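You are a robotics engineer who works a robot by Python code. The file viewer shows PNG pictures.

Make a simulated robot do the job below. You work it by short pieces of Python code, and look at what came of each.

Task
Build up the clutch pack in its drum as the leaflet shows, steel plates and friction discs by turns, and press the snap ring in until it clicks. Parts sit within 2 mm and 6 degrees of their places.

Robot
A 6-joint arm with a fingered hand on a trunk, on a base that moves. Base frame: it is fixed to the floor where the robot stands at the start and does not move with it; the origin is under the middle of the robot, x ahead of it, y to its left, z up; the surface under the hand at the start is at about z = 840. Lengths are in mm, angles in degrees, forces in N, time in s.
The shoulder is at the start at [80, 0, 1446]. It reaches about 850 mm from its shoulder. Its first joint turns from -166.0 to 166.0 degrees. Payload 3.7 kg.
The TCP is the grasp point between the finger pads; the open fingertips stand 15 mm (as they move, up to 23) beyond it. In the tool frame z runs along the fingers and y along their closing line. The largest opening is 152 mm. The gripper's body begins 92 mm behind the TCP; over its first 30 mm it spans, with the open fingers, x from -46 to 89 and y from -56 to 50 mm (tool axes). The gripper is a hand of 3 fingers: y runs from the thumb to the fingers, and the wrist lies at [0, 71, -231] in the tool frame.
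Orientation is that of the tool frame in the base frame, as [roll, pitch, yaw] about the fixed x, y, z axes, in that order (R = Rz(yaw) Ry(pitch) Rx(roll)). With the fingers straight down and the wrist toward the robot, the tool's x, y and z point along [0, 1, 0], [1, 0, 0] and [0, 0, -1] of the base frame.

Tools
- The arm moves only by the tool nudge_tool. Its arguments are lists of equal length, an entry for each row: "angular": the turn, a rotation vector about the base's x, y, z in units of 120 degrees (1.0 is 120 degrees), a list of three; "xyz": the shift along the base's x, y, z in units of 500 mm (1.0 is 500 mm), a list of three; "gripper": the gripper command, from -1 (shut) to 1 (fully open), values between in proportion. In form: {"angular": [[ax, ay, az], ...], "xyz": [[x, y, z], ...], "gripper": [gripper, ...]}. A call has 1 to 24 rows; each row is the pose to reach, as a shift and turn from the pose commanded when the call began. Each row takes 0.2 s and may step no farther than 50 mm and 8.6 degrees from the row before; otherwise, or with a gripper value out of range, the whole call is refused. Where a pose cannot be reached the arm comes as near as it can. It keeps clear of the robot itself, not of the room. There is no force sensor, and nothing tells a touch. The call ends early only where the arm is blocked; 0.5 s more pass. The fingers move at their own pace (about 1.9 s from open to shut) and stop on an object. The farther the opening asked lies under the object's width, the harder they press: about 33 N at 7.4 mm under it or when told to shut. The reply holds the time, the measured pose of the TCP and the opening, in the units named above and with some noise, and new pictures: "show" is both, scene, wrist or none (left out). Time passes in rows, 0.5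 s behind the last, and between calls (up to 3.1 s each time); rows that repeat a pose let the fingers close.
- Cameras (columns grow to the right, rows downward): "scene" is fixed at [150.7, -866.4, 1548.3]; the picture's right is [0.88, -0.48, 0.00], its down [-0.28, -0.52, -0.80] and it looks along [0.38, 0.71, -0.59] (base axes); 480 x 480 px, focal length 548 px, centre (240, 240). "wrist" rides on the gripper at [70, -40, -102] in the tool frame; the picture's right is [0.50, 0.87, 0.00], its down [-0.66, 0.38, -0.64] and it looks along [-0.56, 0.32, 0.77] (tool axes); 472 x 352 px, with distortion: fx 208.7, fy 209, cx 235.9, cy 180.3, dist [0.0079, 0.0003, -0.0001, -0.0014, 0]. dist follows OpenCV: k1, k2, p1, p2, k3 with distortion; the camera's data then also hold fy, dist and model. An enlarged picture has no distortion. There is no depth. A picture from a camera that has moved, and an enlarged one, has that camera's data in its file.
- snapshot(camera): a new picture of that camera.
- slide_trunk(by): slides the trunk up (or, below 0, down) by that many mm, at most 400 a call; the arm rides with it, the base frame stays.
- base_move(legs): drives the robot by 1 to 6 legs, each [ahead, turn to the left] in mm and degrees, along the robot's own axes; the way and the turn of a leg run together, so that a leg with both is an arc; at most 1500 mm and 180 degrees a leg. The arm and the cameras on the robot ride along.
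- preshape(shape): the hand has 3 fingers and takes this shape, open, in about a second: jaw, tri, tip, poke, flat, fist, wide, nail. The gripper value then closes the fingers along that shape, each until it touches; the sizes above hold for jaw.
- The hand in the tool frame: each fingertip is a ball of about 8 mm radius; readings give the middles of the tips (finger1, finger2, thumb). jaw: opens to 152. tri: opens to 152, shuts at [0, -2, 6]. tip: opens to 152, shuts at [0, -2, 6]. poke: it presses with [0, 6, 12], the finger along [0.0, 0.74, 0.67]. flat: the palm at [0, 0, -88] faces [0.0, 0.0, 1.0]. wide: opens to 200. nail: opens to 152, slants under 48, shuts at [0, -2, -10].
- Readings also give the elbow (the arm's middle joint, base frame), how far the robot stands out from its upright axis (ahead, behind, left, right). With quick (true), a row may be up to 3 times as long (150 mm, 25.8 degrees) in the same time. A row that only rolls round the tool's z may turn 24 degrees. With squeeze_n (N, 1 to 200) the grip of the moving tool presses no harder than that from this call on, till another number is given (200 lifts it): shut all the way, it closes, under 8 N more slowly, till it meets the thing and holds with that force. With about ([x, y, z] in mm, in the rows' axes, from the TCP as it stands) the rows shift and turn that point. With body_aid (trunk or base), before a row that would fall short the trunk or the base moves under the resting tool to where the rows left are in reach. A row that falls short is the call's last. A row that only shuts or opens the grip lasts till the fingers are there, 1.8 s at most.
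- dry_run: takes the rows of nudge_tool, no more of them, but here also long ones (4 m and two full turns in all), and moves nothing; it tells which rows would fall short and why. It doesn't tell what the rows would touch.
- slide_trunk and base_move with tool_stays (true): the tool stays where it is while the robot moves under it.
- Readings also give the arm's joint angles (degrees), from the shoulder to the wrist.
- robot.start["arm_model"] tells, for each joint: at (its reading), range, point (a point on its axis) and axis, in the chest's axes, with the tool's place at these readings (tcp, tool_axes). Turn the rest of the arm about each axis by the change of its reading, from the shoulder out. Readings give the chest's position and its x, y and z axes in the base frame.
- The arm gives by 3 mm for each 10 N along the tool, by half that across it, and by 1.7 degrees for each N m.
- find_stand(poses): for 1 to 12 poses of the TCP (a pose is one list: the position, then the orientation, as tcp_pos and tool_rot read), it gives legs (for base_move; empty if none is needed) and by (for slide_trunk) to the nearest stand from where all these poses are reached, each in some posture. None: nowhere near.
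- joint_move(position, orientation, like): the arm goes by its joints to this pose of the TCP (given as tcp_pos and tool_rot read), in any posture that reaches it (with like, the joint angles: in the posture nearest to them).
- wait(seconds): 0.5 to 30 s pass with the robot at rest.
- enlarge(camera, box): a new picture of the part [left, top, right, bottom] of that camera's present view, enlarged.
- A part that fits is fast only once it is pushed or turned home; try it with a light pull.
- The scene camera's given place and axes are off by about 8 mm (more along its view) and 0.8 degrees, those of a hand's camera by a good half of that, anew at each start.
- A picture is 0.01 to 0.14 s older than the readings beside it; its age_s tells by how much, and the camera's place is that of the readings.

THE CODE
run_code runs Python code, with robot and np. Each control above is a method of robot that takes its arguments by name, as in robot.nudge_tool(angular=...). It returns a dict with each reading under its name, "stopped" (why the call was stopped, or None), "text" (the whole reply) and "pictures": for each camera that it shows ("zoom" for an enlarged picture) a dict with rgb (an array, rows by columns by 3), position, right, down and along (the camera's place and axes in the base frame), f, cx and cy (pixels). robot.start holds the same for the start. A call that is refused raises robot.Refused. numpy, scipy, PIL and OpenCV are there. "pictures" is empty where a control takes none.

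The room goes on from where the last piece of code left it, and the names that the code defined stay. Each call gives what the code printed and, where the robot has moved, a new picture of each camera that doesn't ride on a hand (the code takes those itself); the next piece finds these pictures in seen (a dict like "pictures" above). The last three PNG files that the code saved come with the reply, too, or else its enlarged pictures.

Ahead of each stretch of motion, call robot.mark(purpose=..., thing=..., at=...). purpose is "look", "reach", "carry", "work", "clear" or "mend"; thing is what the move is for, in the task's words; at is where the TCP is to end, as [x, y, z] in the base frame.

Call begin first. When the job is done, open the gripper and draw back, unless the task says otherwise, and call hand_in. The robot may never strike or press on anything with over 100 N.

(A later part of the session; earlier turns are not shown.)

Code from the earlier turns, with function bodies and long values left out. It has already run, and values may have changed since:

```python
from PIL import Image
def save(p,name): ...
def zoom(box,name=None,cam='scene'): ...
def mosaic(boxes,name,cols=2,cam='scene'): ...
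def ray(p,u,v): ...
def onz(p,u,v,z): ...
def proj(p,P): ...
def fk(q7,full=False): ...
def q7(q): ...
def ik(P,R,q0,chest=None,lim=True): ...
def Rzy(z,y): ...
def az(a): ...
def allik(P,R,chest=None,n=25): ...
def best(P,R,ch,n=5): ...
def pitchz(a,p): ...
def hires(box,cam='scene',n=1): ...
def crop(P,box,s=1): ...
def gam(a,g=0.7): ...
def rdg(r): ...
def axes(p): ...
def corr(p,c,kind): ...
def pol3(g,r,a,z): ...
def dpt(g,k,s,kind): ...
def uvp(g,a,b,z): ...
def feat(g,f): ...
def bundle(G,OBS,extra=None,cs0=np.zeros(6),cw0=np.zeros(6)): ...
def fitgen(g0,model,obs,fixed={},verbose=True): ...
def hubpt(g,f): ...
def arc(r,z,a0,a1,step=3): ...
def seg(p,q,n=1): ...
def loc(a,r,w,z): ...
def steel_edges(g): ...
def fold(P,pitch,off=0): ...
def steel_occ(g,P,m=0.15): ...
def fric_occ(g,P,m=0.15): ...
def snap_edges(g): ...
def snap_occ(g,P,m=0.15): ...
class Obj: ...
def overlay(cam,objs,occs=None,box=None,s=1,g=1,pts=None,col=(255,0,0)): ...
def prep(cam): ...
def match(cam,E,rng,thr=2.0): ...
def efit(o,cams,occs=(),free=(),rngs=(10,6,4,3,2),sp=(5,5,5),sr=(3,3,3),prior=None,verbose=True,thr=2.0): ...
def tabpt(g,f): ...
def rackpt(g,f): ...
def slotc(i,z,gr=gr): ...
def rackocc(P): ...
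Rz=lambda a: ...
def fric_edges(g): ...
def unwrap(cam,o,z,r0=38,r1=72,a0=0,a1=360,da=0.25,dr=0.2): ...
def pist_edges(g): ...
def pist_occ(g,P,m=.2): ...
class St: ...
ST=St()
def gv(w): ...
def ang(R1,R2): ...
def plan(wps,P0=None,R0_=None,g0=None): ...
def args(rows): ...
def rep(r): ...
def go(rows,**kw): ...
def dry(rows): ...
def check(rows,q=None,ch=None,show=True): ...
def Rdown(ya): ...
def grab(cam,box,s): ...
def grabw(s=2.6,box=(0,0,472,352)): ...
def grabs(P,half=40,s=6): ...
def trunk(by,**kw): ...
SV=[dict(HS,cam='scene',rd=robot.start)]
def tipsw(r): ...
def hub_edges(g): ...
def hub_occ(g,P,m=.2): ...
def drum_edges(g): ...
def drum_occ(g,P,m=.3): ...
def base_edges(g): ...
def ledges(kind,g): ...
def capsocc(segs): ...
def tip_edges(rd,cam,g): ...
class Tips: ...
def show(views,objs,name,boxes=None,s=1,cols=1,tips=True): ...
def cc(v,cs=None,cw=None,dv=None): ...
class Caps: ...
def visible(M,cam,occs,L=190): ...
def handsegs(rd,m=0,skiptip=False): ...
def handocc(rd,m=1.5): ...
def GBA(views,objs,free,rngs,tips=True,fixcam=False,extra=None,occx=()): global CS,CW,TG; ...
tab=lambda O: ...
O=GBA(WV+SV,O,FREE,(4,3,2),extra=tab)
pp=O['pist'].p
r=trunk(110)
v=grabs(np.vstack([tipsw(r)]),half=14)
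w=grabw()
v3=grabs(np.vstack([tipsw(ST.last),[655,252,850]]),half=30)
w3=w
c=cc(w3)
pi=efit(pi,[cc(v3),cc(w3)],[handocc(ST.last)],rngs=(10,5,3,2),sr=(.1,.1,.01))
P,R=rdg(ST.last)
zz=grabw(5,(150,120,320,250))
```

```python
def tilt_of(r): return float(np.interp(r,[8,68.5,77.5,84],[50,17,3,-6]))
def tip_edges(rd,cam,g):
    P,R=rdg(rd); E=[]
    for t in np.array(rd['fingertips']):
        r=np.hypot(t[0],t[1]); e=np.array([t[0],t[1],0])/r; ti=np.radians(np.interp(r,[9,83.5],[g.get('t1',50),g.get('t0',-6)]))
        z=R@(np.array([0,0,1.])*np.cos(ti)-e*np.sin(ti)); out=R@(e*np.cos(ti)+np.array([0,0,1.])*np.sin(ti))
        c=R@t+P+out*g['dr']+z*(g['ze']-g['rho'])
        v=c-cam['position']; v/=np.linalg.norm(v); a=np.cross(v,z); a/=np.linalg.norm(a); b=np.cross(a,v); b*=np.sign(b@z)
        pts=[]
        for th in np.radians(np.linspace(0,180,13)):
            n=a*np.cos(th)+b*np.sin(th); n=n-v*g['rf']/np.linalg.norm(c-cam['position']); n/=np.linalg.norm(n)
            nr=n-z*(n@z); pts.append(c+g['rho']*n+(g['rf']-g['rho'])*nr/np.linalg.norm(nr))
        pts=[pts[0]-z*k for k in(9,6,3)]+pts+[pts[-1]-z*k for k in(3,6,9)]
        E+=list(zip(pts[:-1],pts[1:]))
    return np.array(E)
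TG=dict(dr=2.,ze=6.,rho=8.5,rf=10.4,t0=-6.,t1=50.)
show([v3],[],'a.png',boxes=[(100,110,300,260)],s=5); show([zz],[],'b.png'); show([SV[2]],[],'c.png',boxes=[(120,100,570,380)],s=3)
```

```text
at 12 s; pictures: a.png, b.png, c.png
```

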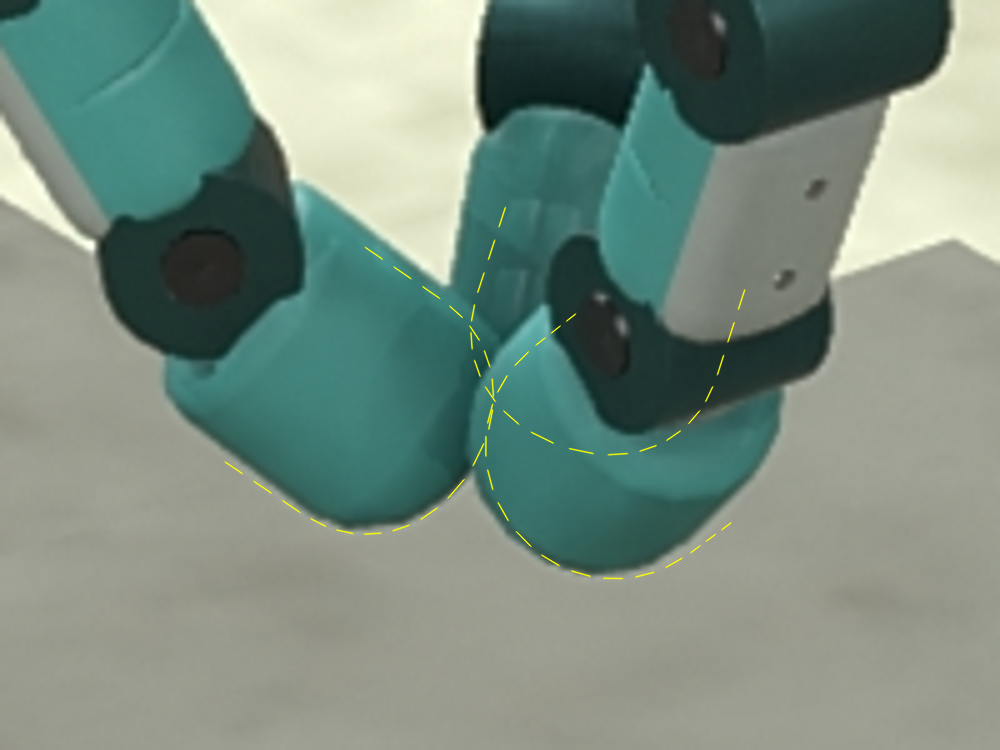

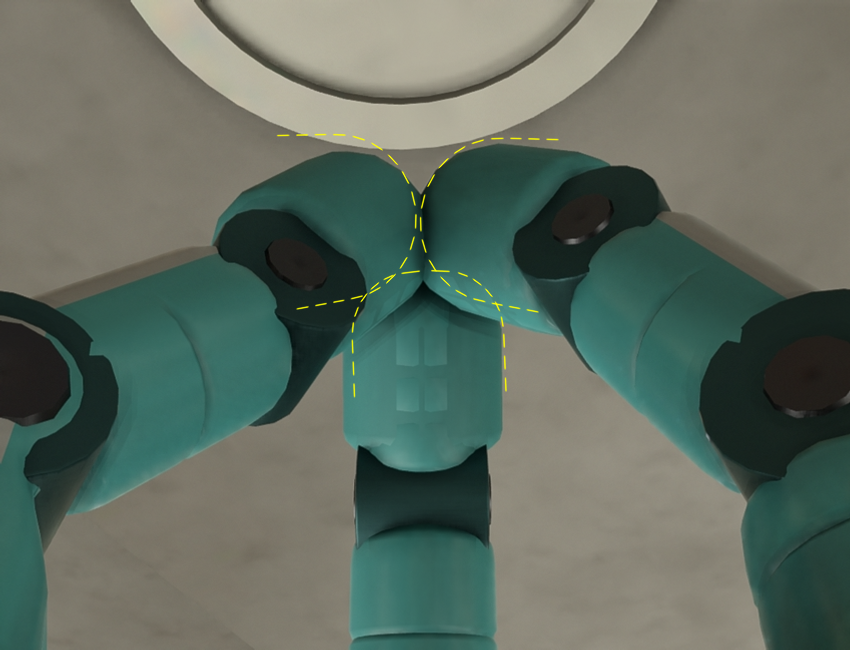

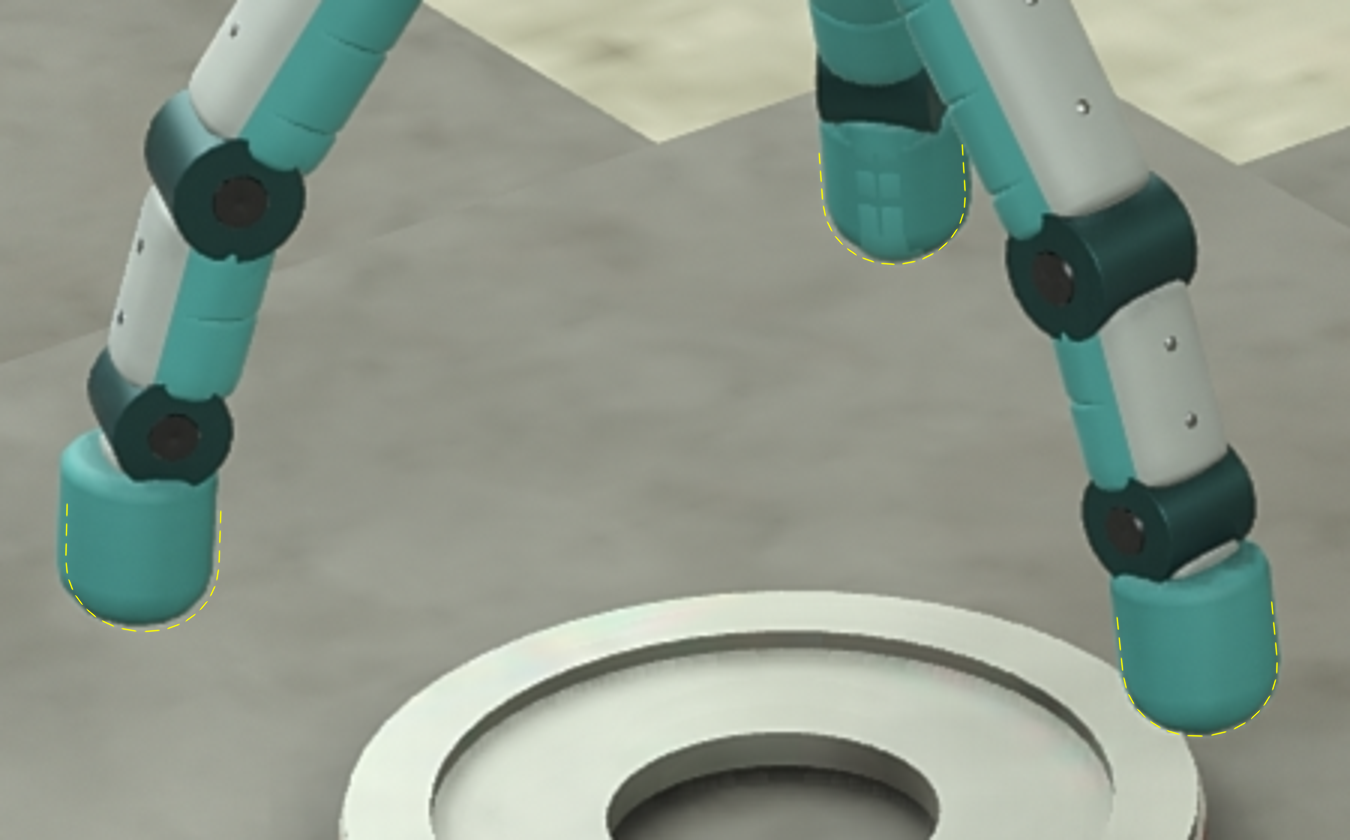

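```python
O['pist2']=pi; pp=pi.p
print(check([(np.array([pp[0],pp[1],852]),ST.R,0)],ch=np.array([0.6,0,1295.5]),show=False))
robot.mark(purpose='mend',thing='piston',at=[float(pp[0]),float(pp[1]),853])
rows=plan([([pp[0],pp[1],966],None,gv(142),1.5)]); print(len(rows))
r=go(rows,squeeze_n=12)
r=trunk(-105)
```

```text
[[-21.87  63.6   13.51  18.59 -40.05 151.08   0.41]]
9
t 13.7 stopped None tcp [662.8 257.9 965.1] err [ 0.31  0.09 -0.9 ] rot err [0.08 0.07 0.1 ] w 141.3 tips [[69.7, 39.4, 6.0], [-67.9, 39.7, 6.0], [0.2, -78.7, 5.8]] q [-21.8, 63.6, 0.0, 14.2, 18.5, -40.9, 151.1] chest [0.6, 0.3, 1405.9]
t 15.5 stopped None tcp [662.1 258.2 861.4] err [-0.39  0.39  0.4 ] rot err [ 0.07 -0.08  0.1 ] w 141.3 tips [[69.7, 39.4, 6.0], [-67.9, 39.7, 6.0], [0.2, -78.7, 5.8]] q [-21.8, 64.0, 0.0, 13.5, 18.6, -40.6, 150.9] chest [-0.9, 0.3, 1301.0]
at 15 s; pictures: scene
```

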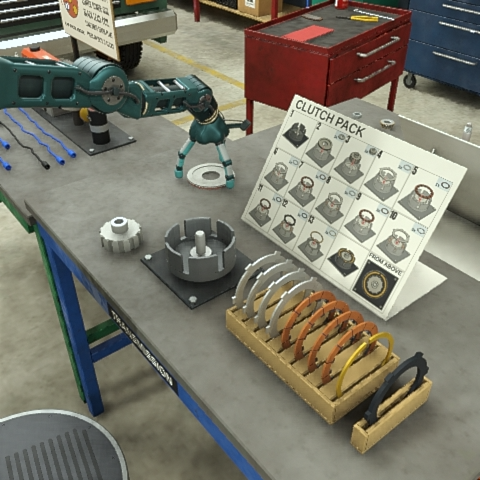

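```python
r=trunk(-9)
v=grabs(np.vstack([tipsw(r)]),half=14); w=grabw(); print(tipsw(r), w['position']-rdg(r)[1]@[70,-40,-102])
show([v],[O['pist2']],'a.png',s=2)
```

```text
t 16.1 stopped None tcp [662.4 257.9 853.5] err [-0.09  0.09  1.5 ] rot err [ 0.14 -0.01  0.2 ] w 141.3 tips [[69.7, 39.4, 6.0], [-68.7, 40.2, 6.2], [0.2, -78.7, 5.8]] q [-21.8, 63.9, 0.0, 13.7, 18.8, -40.6, 150.8] chest [-1.0, 1.2, 1293.8]
[[677.98 179.38 847.31]
 [587.13 283.78 847.35]
 [722.2  309.08 847.84]] [663.45 257.64 853.25]
at 16 s; pictures: scene, a.png
```

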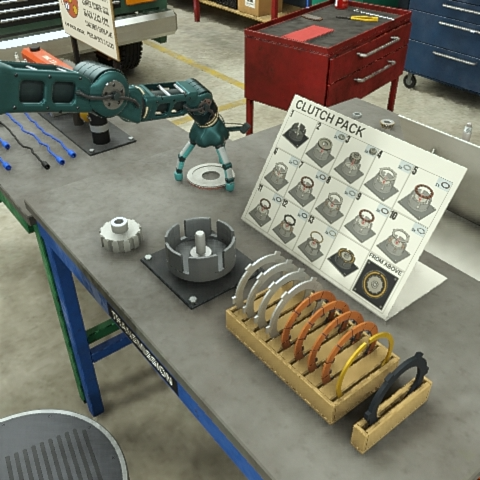

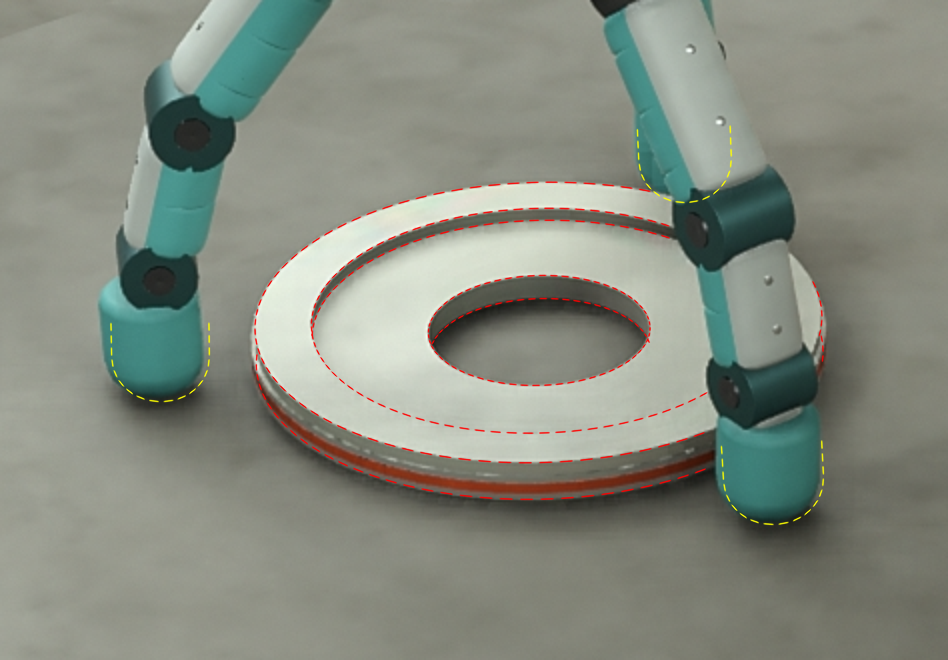

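```python
r=go([(ST.P,ST.R,-1.0)],squeeze_n=12)
v=grabs(np.vstack([tipsw(r)]),half=14); show([v],[O['pist2']],'a.png',s=2); print(tipsw(r))
```

```text
t 16.8 stopped None tcp [662.1 257.7 853.6] err [-0.39 -0.11  1.6 ] rot err [ 0.07 -0.08  0.2 ] w 129.8 tips [[61.8, 35.8, 4.8], [-65.2, 36.5, 4.9], [0.6, -72.6, 6.0]] q [-21.8, 63.9, 0.0, 13.7, 18.6, -40.5, 150.9] chest [-0.4, 0.3, 1294.3]
[[675.26 187.51 848.74]
 [591.92 283.33 848.64]
 [717.54 304.59 847.73]]
at 17 s; pictures: scene, a.png
```

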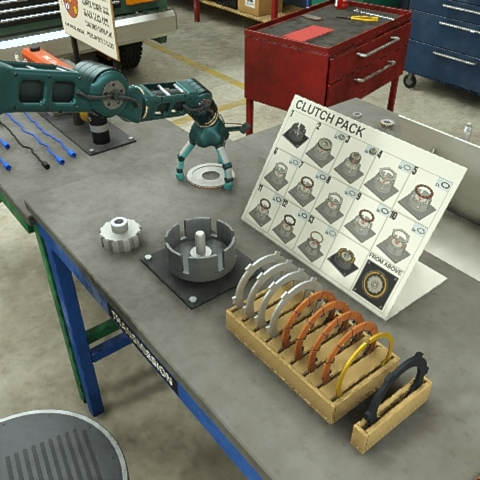

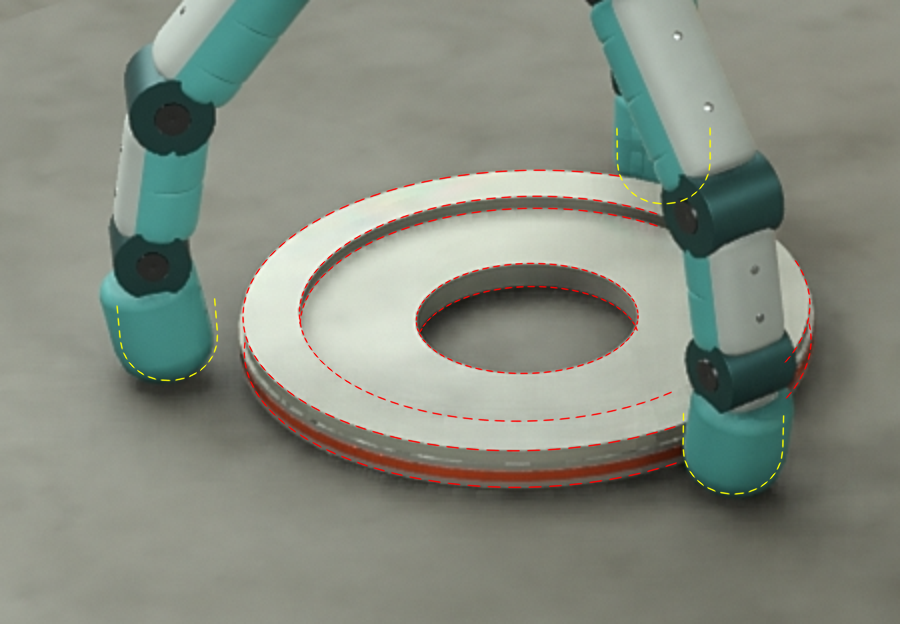

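```python
def wait(s=0.5):
    r=robot.wait(seconds=s); ST.last=r; rep(r); return r
r=wait(0.5)
v=grabs(np.vstack([tipsw(r)]),half=14); show([v],[O['pist2']],'a.png',s=2); print(tipsw(r))
```

```text
t 17.3 stopped None tcp [661.9 257.2 854.9] err [-0.59 -0.61  2.9 ] rot err [ 0.  -0.   0.2] w 121.4 tips [[58.8, 33.8, 6.0], [-60.1, 34.5, 6.3], [0.0, -69.4, 5.1]] q [-21.8, 64.0, 0.0, 13.6, 18.5, -40.6, 151.0] chest [-0.5, 0.2, 1294.2]
[[674.62 190.58 848.9 ]
 [596.55 280.27 848.6 ]
 [714.51 302.46 849.8 ]]
at 17 s; pictures: scene, a.png
```

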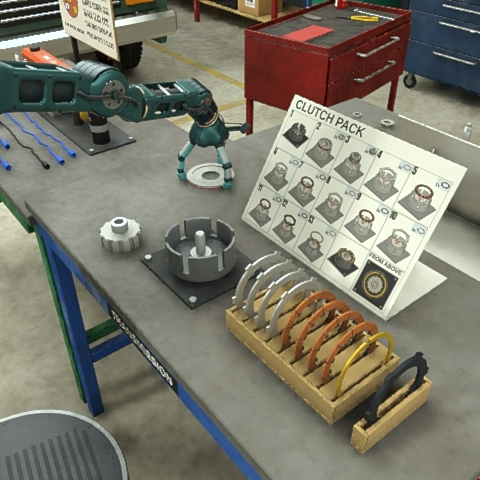

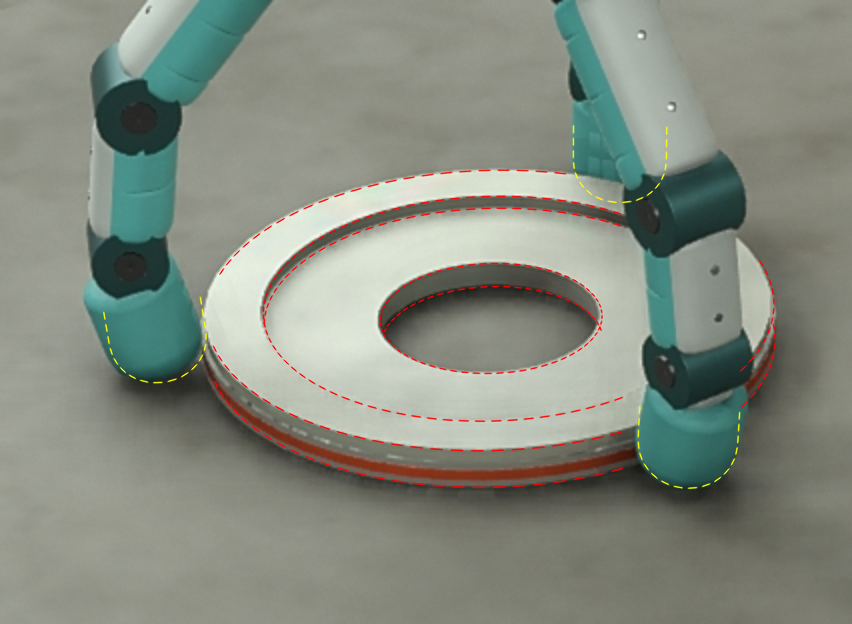

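```python
r=go(plan([(ST.P+[0,0,5],None,None,2.5),(ST.P+[0,0,17],None,None,6)]))
v=grabs(np.vstack([tipsw(r)]),half=14); pi=O['pist2'].copy(); pi.p=pi.p+[0,0,14]; show([v],[pi],'a.png',s=2); print(tipsw(r))
```

```text
t 18.6 stopped None tcp [662.  257.2 866.4] err [-0.49 -0.61 -2.6 ] rot err [-0.13  0.15  0.1 ] w 99.6 tips [[48.3, 28.0, 7.4], [-48.8, 28.4, 7.4], [-0.1, -60.8, 7.1]] q [-21.8, 58.7, 0.0, 29.0, 15.6, -50.5, 155.1] chest [1.0, 0.9, 1291.6]
[[672.15 202.29 859.1 ]
 [608.66 275.75 859.1 ]
 [708.08 296.83 859.09]]
at 19 s; pictures: scene, a.png
```

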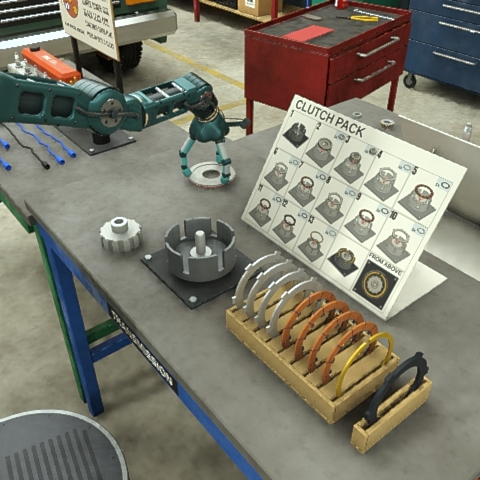

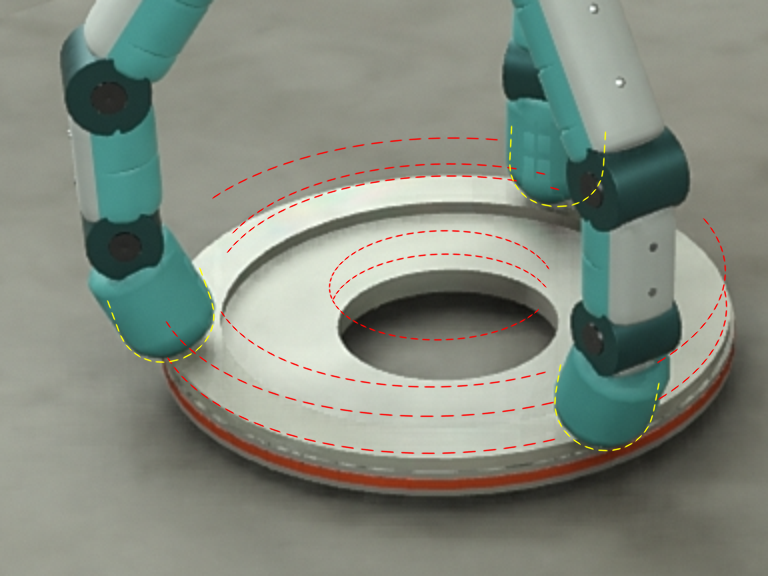

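```python
vs_prev=v
v=grabs(np.vstack([tipsw(r),[665,260,850]]),half=30); w=grabw()
pi=O['pist2'].copy(); pi.p=pi.p+[5,5,0]
p1=efit(pi,[cc(vs_prev)],[handocc(ST.last)],rngs=(12,8,4,2),sp=(8,8,8),sr=(3,3,.01))
p2=efit(pi,[cc(v)],[handocc(ST.last)],rngs=(12,8,4,2),sp=(8,8,.05),sr=(.1,.1,.01))
show([v],[p2],'a.png',s=1.6,tips=False); show([w],[p2],'b.png',tips=False); print(w['position']-ST.R@[70,-40,-102])
```

```text
pist n [249] inl 232 p [665.01 260.35 854.81] dx [-2.48 -2.45  2.33  0.51 -0.22 -0.  ] sd [0.65 1.45 0.9  0.08 0.09 0.01] {}
pist n [243] inl 205 p [666.7  264.22 852.49] dx [-0.78  1.41  0.01  0.41 -0.16 -0.  ] sd [0.07 0.09 0.03 0.05 0.06 0.01] {}
[664.02 258.55 867.3 ]
at 19 s; pictures: a.png, b.png
```

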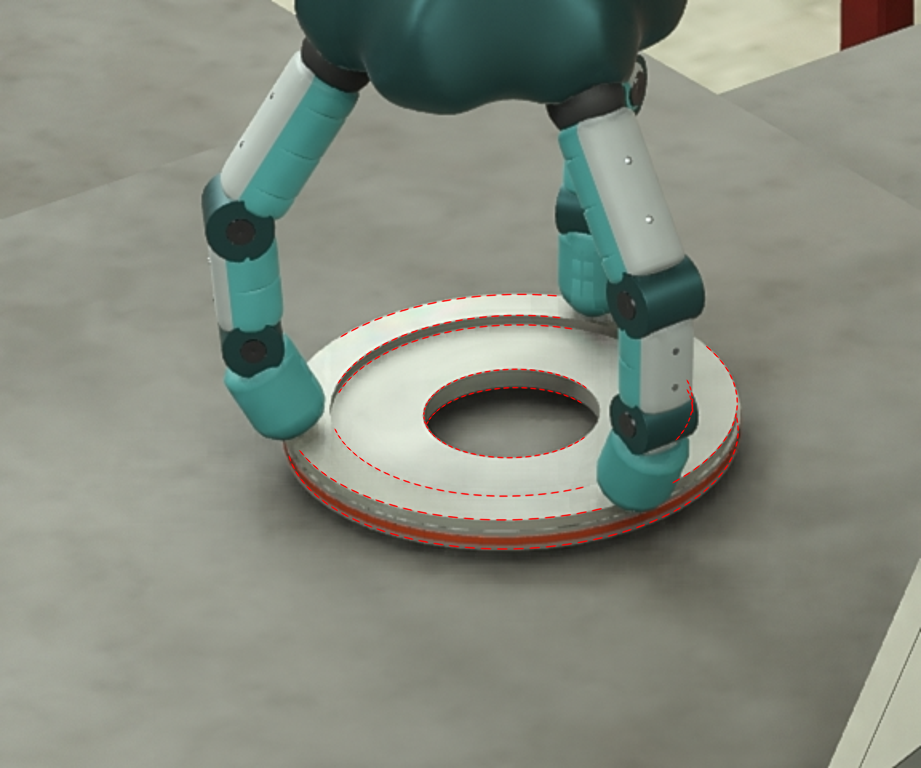

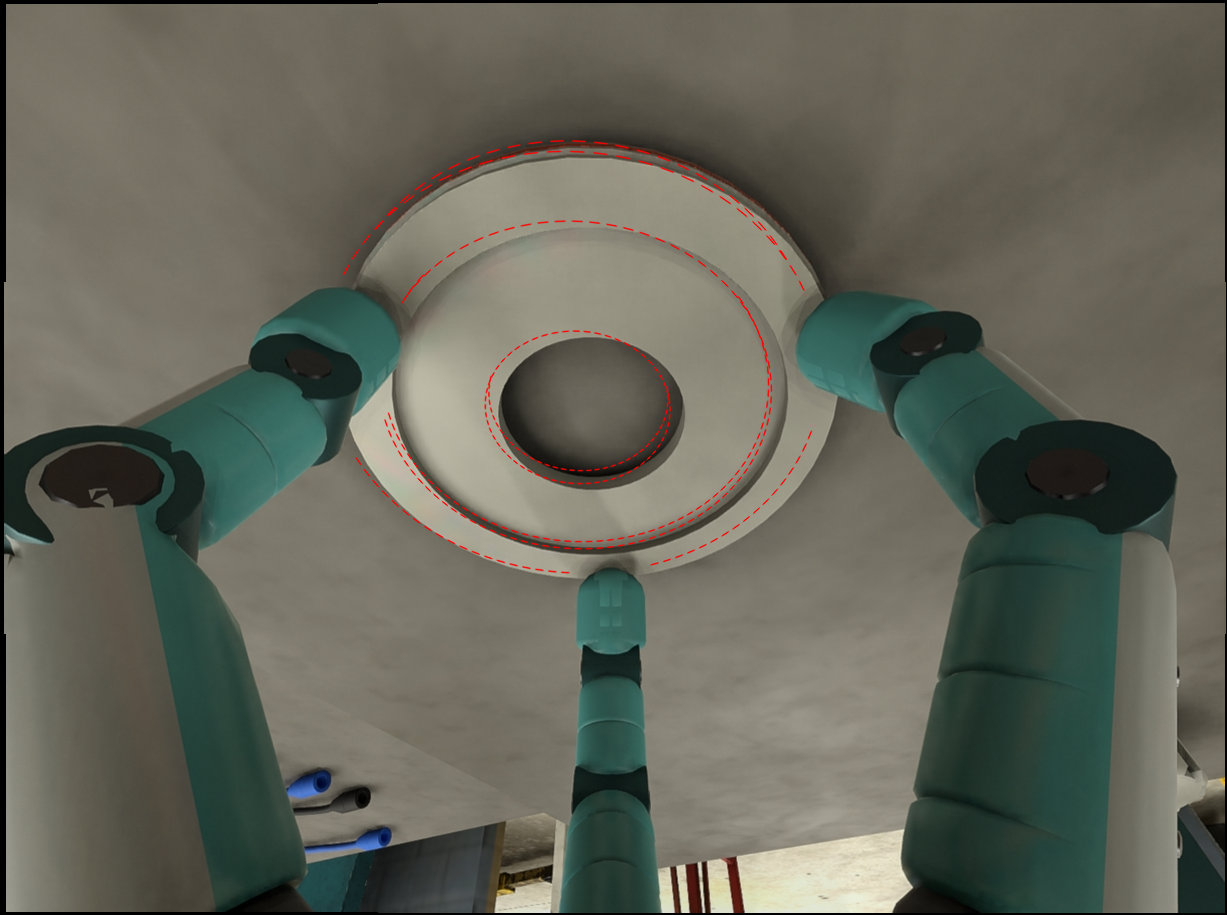

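```python
p3=efit(p1,[cc(v),cc(w)],[handocc(ST.last)],rngs=(16,10,6,3,2),sp=(8,8,8),sr=(3,3,.01))
print(p3.R[:,2], v['age'],w['age'])
show([v],[p3],'a.png',s=1.6); show([w],[p3],'b.png')
```

```text
pist n [241, 312] inl 521 p [664.95 260.95 854.54] dx [-0.06  0.59 -0.28 -0.04 -0.08  0.  ] sd [0.02 0.02 0.03 0.04 0.05 0.01] {}
[-0.   -0.01  1.  ] 0.043 0.027
at 19 s; pictures: a.png, b.png
```

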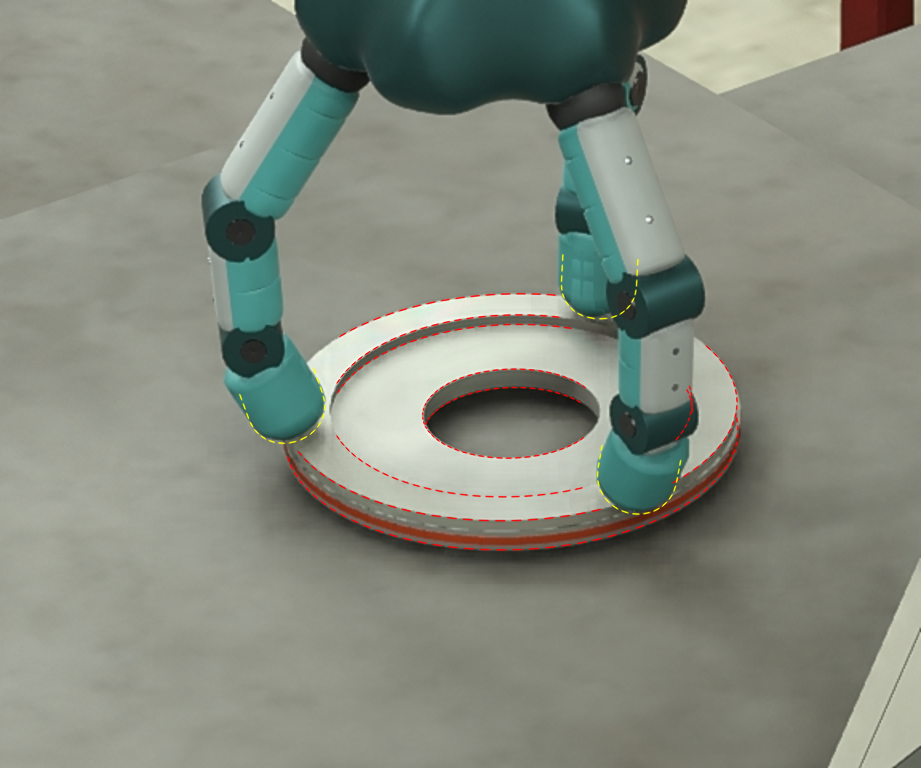

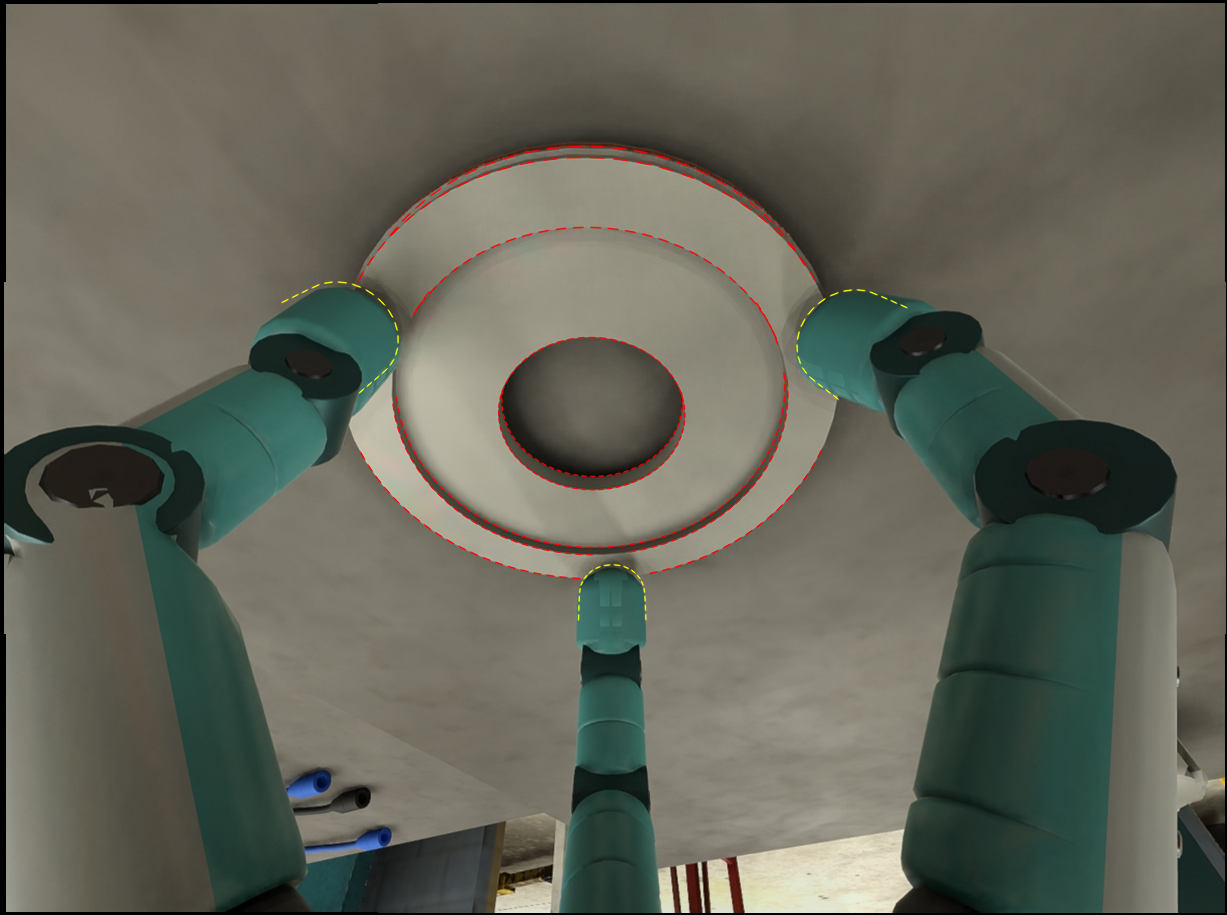

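```python
ST.P=np.array([662.6,257.8,866.6])
LOG=[]
def look(pts=None,half=22,wr=True,ws=2.6):
    r=ST.last; v=grabs(tipsw(r) if pts is None else pts,half=half); w=grabw(ws) if wr else None
    for x in(v,w):
        if x is not None: x['cmd']=(ST.P.copy(),ST.R.copy())
    LOG.append((v,w))
    if wr: print('tcp by camera data',w['position']-rdg(r)[1]@[70,-40,-102])
    return v,w
r=go(plan([([665.5,262,894],None,gv(143),7)]),squeeze_n=200)
r=trunk(-32)
v,w=look()
p3=efit(p3,[cc(v),cc(w)],[handocc(ST.last)],rngs=(16,10,6,3,2),sp=(8,8,8),sr=(.1,.1,.01))
show([v],[p3],'a.png',s=1.6); show([w],[p3],'b.png')
```

```text
t 19.8 stopped None tcp [664.5 262.3 896.7] err [-1.   0.3  2.7] rot err [-0.14  0.01  0.1 ] w 141.2 tips [[68.9, 39.5, 6.8], [-68.9, 39.7, 6.4], [-0.7, -79.5, 6.1]] q [-22.1, 59.0, 0.0, 34.6, 14.2, -56.0, 157.4] chest [-0.4, -1.4, 1290.6]
t 20.8 stopped None tcp [665.4 262.3 864.5] err [-0.1  0.3  2.5] rot err [-0.14  0.01  0.2 ] w 141.2 tips [[68.9, 39.5, 6.8], [-68.9, 39.7, 6.4], [-0.7, -79.5, 6.1]] q [-22.1, 59.1, 0.0, 33.8, 14.4, -55.3, 157.2] chest [-0.1, 0.9, 1262.0]
tcp by camera data [665.71 262.23 866.35]
pist n [273, 363] inl 540 p [670.65 265.71 852.12] dx [ 5.69  4.74 -2.48 -0.37  0.21 -0.  ] sd [0.02 0.02 0.03 0.04 0.04 0.01] {}
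at 21 s; pictures: scene, a.png, b.png
```

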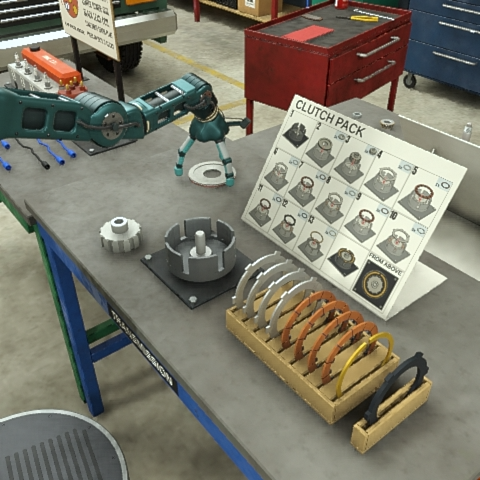

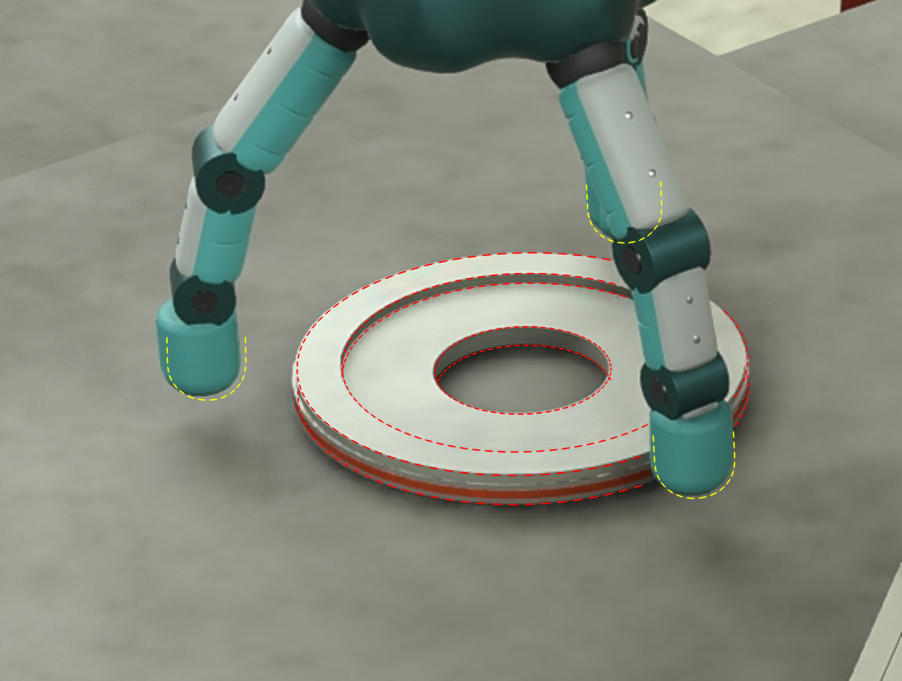

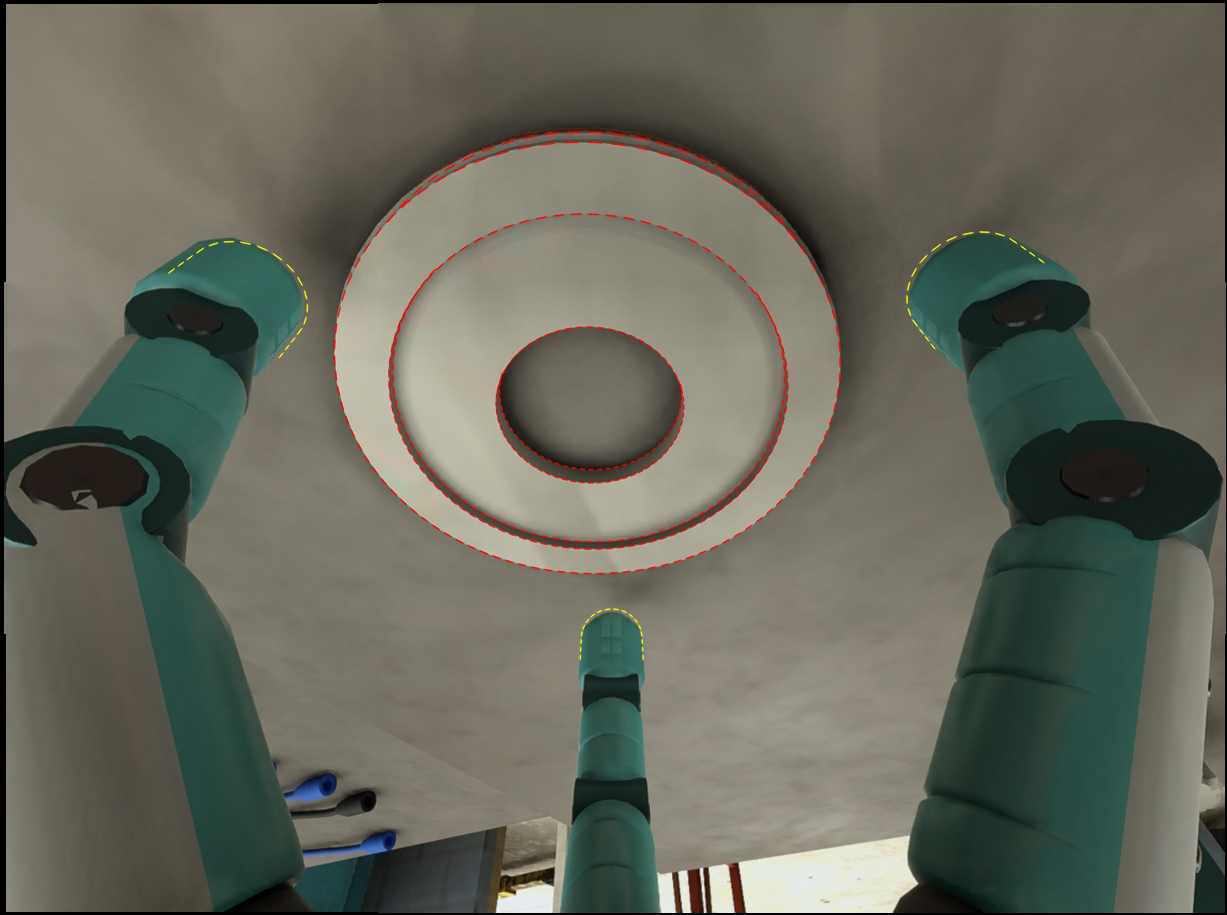

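```python
ST.P=ST.P+[0,0,2.8]; O['pist2']=p3; pp=p3.p
rows=plan([([pp[0],pp[1],864],None,None,5),([pp[0],pp[1],855],None,gv(130),5),([pp[0],pp[1],851.5],None,None,2)]); check(rows)
r=go(rows)
v,w=look(ws=2.6); show([v],[p3],'a.png',s=1.6)
q=efit(p3,[cc(w)],[handocc(ST.last)],rngs=(10,6,3,2),sp=(8,8,8),sr=(.1,.1,.01)); print('tcp by piston',rdg(r)[0]-(q.p-p3.p))
```

```text
rows 6 max err 0.1 min [-22.  61.  14.  15. -53. 153.] max [-22.  67.  30.  17. -43. 157.] end [-22.  67.  14.  17. -43. 153.] max step 4.6
t 22.6 stopped None tcp [671.6 266.  854.1] err [0.95 0.29 2.6 ] rot err [-0.13  0.15  0.2 ] w 124.9 tips [[61.9, 36.0, 5.4], [-60.9, 34.2, 6.3], [-0.3, -74.2, 5.6]] q [-22.2, 65.9, 0.0, 17.0, 16.5, -45.8, 153.9] chest [-1.3, -1.1, 1259.6]
tcp by camera data [671.16 265.75 854.94]
pist n [354] inl 338 p [671.29 265.95 852.11] dx [ 0.64  0.25 -0.02 -0.13  0.08 -0.  ] sd [0.02 0.02 0.04 0.04 0.04 0.01] {}
tcp by piston [670.96 265.75 854.12]
at 23 s; pictures: scene, a.png
```

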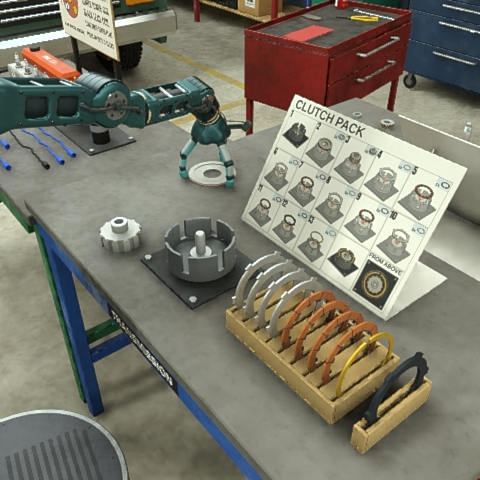

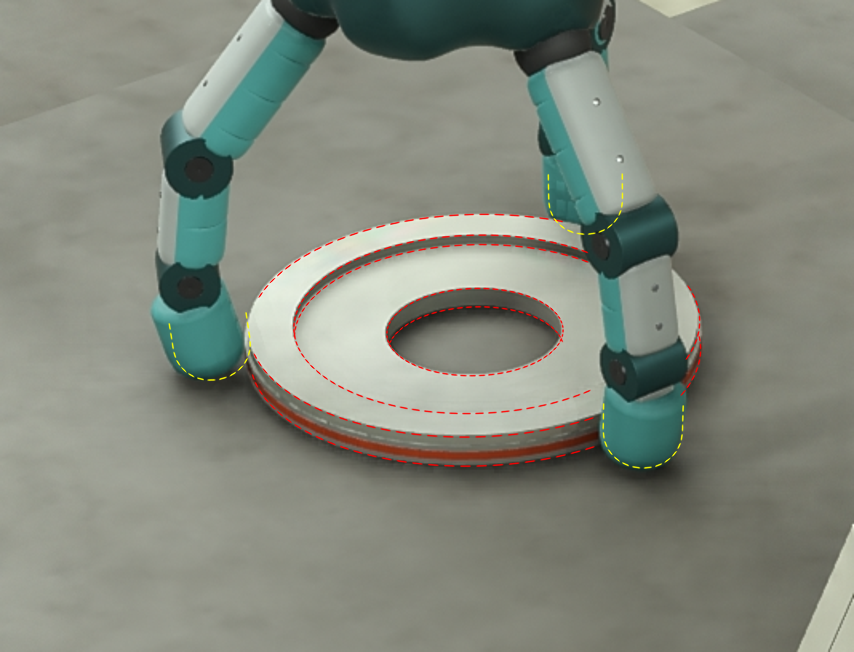

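```python
r=go([(ST.P,ST.R,-1.0)]*3)
v,w=look(ws=2.6); show([v],[p3],'a.png',s=1.6)
q=efit(p3,[cc(w)],[handocc(ST.last)],rngs=(10,6,3,2),sp=(8,8,8),sr=(.1,.1,.01)); print('piston in tool',rdg(r)[1].T@(q.p-rdg(r)[0]))
```

```text
t 23.7 stopped None tcp [670.6 264.8 855.7] err [-0.05 -0.91  4.2 ] rot err [-0.13  0.15  0.2 ] w 118.0 tips [[56.0, 33.2, 6.7], [-56.8, 32.4, 6.6], [-0.5, -67.7, 7.3]] q [-22.2, 65.9, 0.0, 17.0, 16.5, -45.8, 153.9] chest [-2.1, 0.1, 1259.5]
tcp by camera data [670.46 264.85 855.14]
pist n [343] inl 327 p [670.5  265.34 853.47] dx [-0.15 -0.37  1.35 -0.15  0.07 -0.  ] sd [0.02 0.02 0.04 0.04 0.04 0.01] {}
piston in tool [-0.47 -0.28  2.23]
at 24 s; pictures: scene, a.png
```

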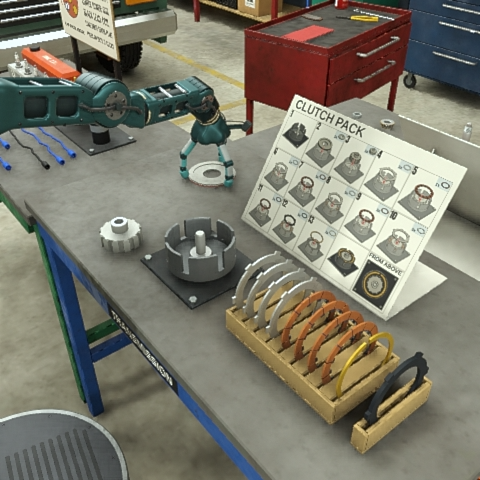

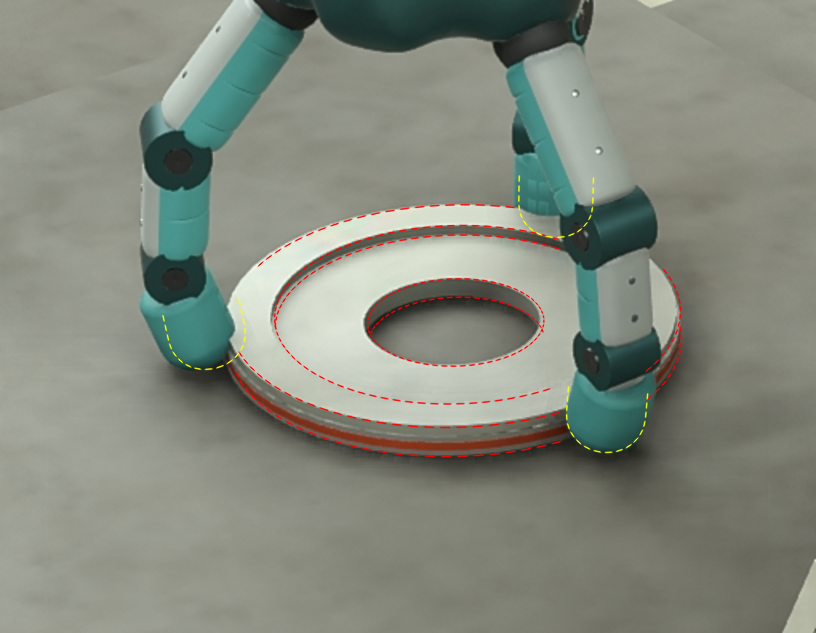

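```python
def inhand(o,w,**kw):
    P,R=rdg(w['rd']); q=efit(o,[cc(w)],[handocc(w['rd'])],**kw); print('in tool',R.T@(q.p-P),'axis',R.T@q.R[:,2]); return q
r=go(plan([(ST.P+[0,0,6],None,None,3),(ST.P+[0,0,12],None,None,3)]))
v,w=look(ws=2.6); q.p[2]=rdg(r)[0][2]-2.3
q=inhand(q,w,rngs=(12,6,3,2),sp=(8,8,8),sr=(2,2,.01)); show([v],[q],'a.png',s=1.6)
```

```text
t 25.0 stopped None tcp [670.6 265.4 865.1] err [-0.05 -0.31  1.6 ] rot err [-0.14  0.01  0.2 ] w 81.0 tips [[18.5, 10.3, 6.5], [-16.2, 9.4, 5.3], [-0.3, -25.2, 5.7]] q [-22.3, 62.5, 0.0, 26.8, 15.0, -51.7, 156.2] chest [-0.6, -0.1, 1258.8]
tcp by camera data [671.01 266.13 864.45]
pist n [19] inl 13 p [669.65 267.49 860.49] dx [-0.85  2.15 -2.31  0.55  1.68 -0.  ] sd [0.16 0.19 0.3  0.75 0.64 0.01] {}
in tool [-2.21 -0.65  4.6 ] axis [ 0.03 -0.02 -1.  ]
at 25 s; pictures: scene, a.png
```

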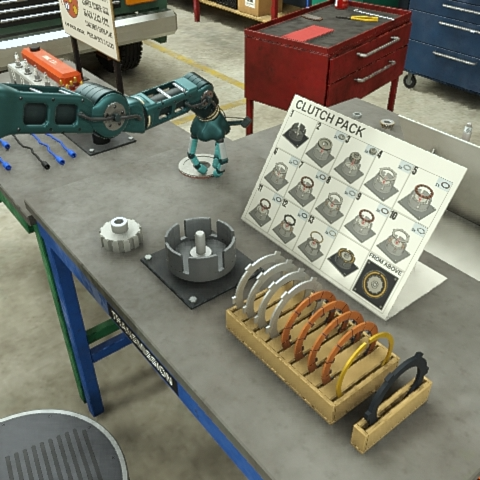

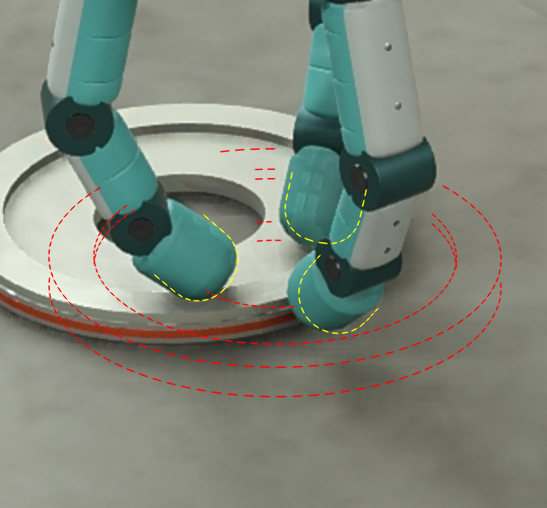

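```python
r=go(plan([([662,275,892],None,gv(150),5)]))
v,w=look(pts=np.array([[665,320,850],[665,275,880]]),half=45)
save(v,'a.png'); save(w,'b.png')
```

```text
t 27.0 stopped None tcp [662.5 275.6 891.9] err [ 0.5  0.6 -0.1] rot err [-0.07  0.08  0.2 ] w 150.3 tips [[72.0, 41.9, 6.5], [-72.0, 42.3, 6.4], [0.3, -83.1, 6.3]] q [-23.5, 59.6, 0.0, 39.3, 12.6, -60.8, 160.4] chest [0.7, -0.2, 1259.2]
tcp by camera data [661.59 273.97 892.27]
at 27 s; pictures: scene, a.png, b.png
```

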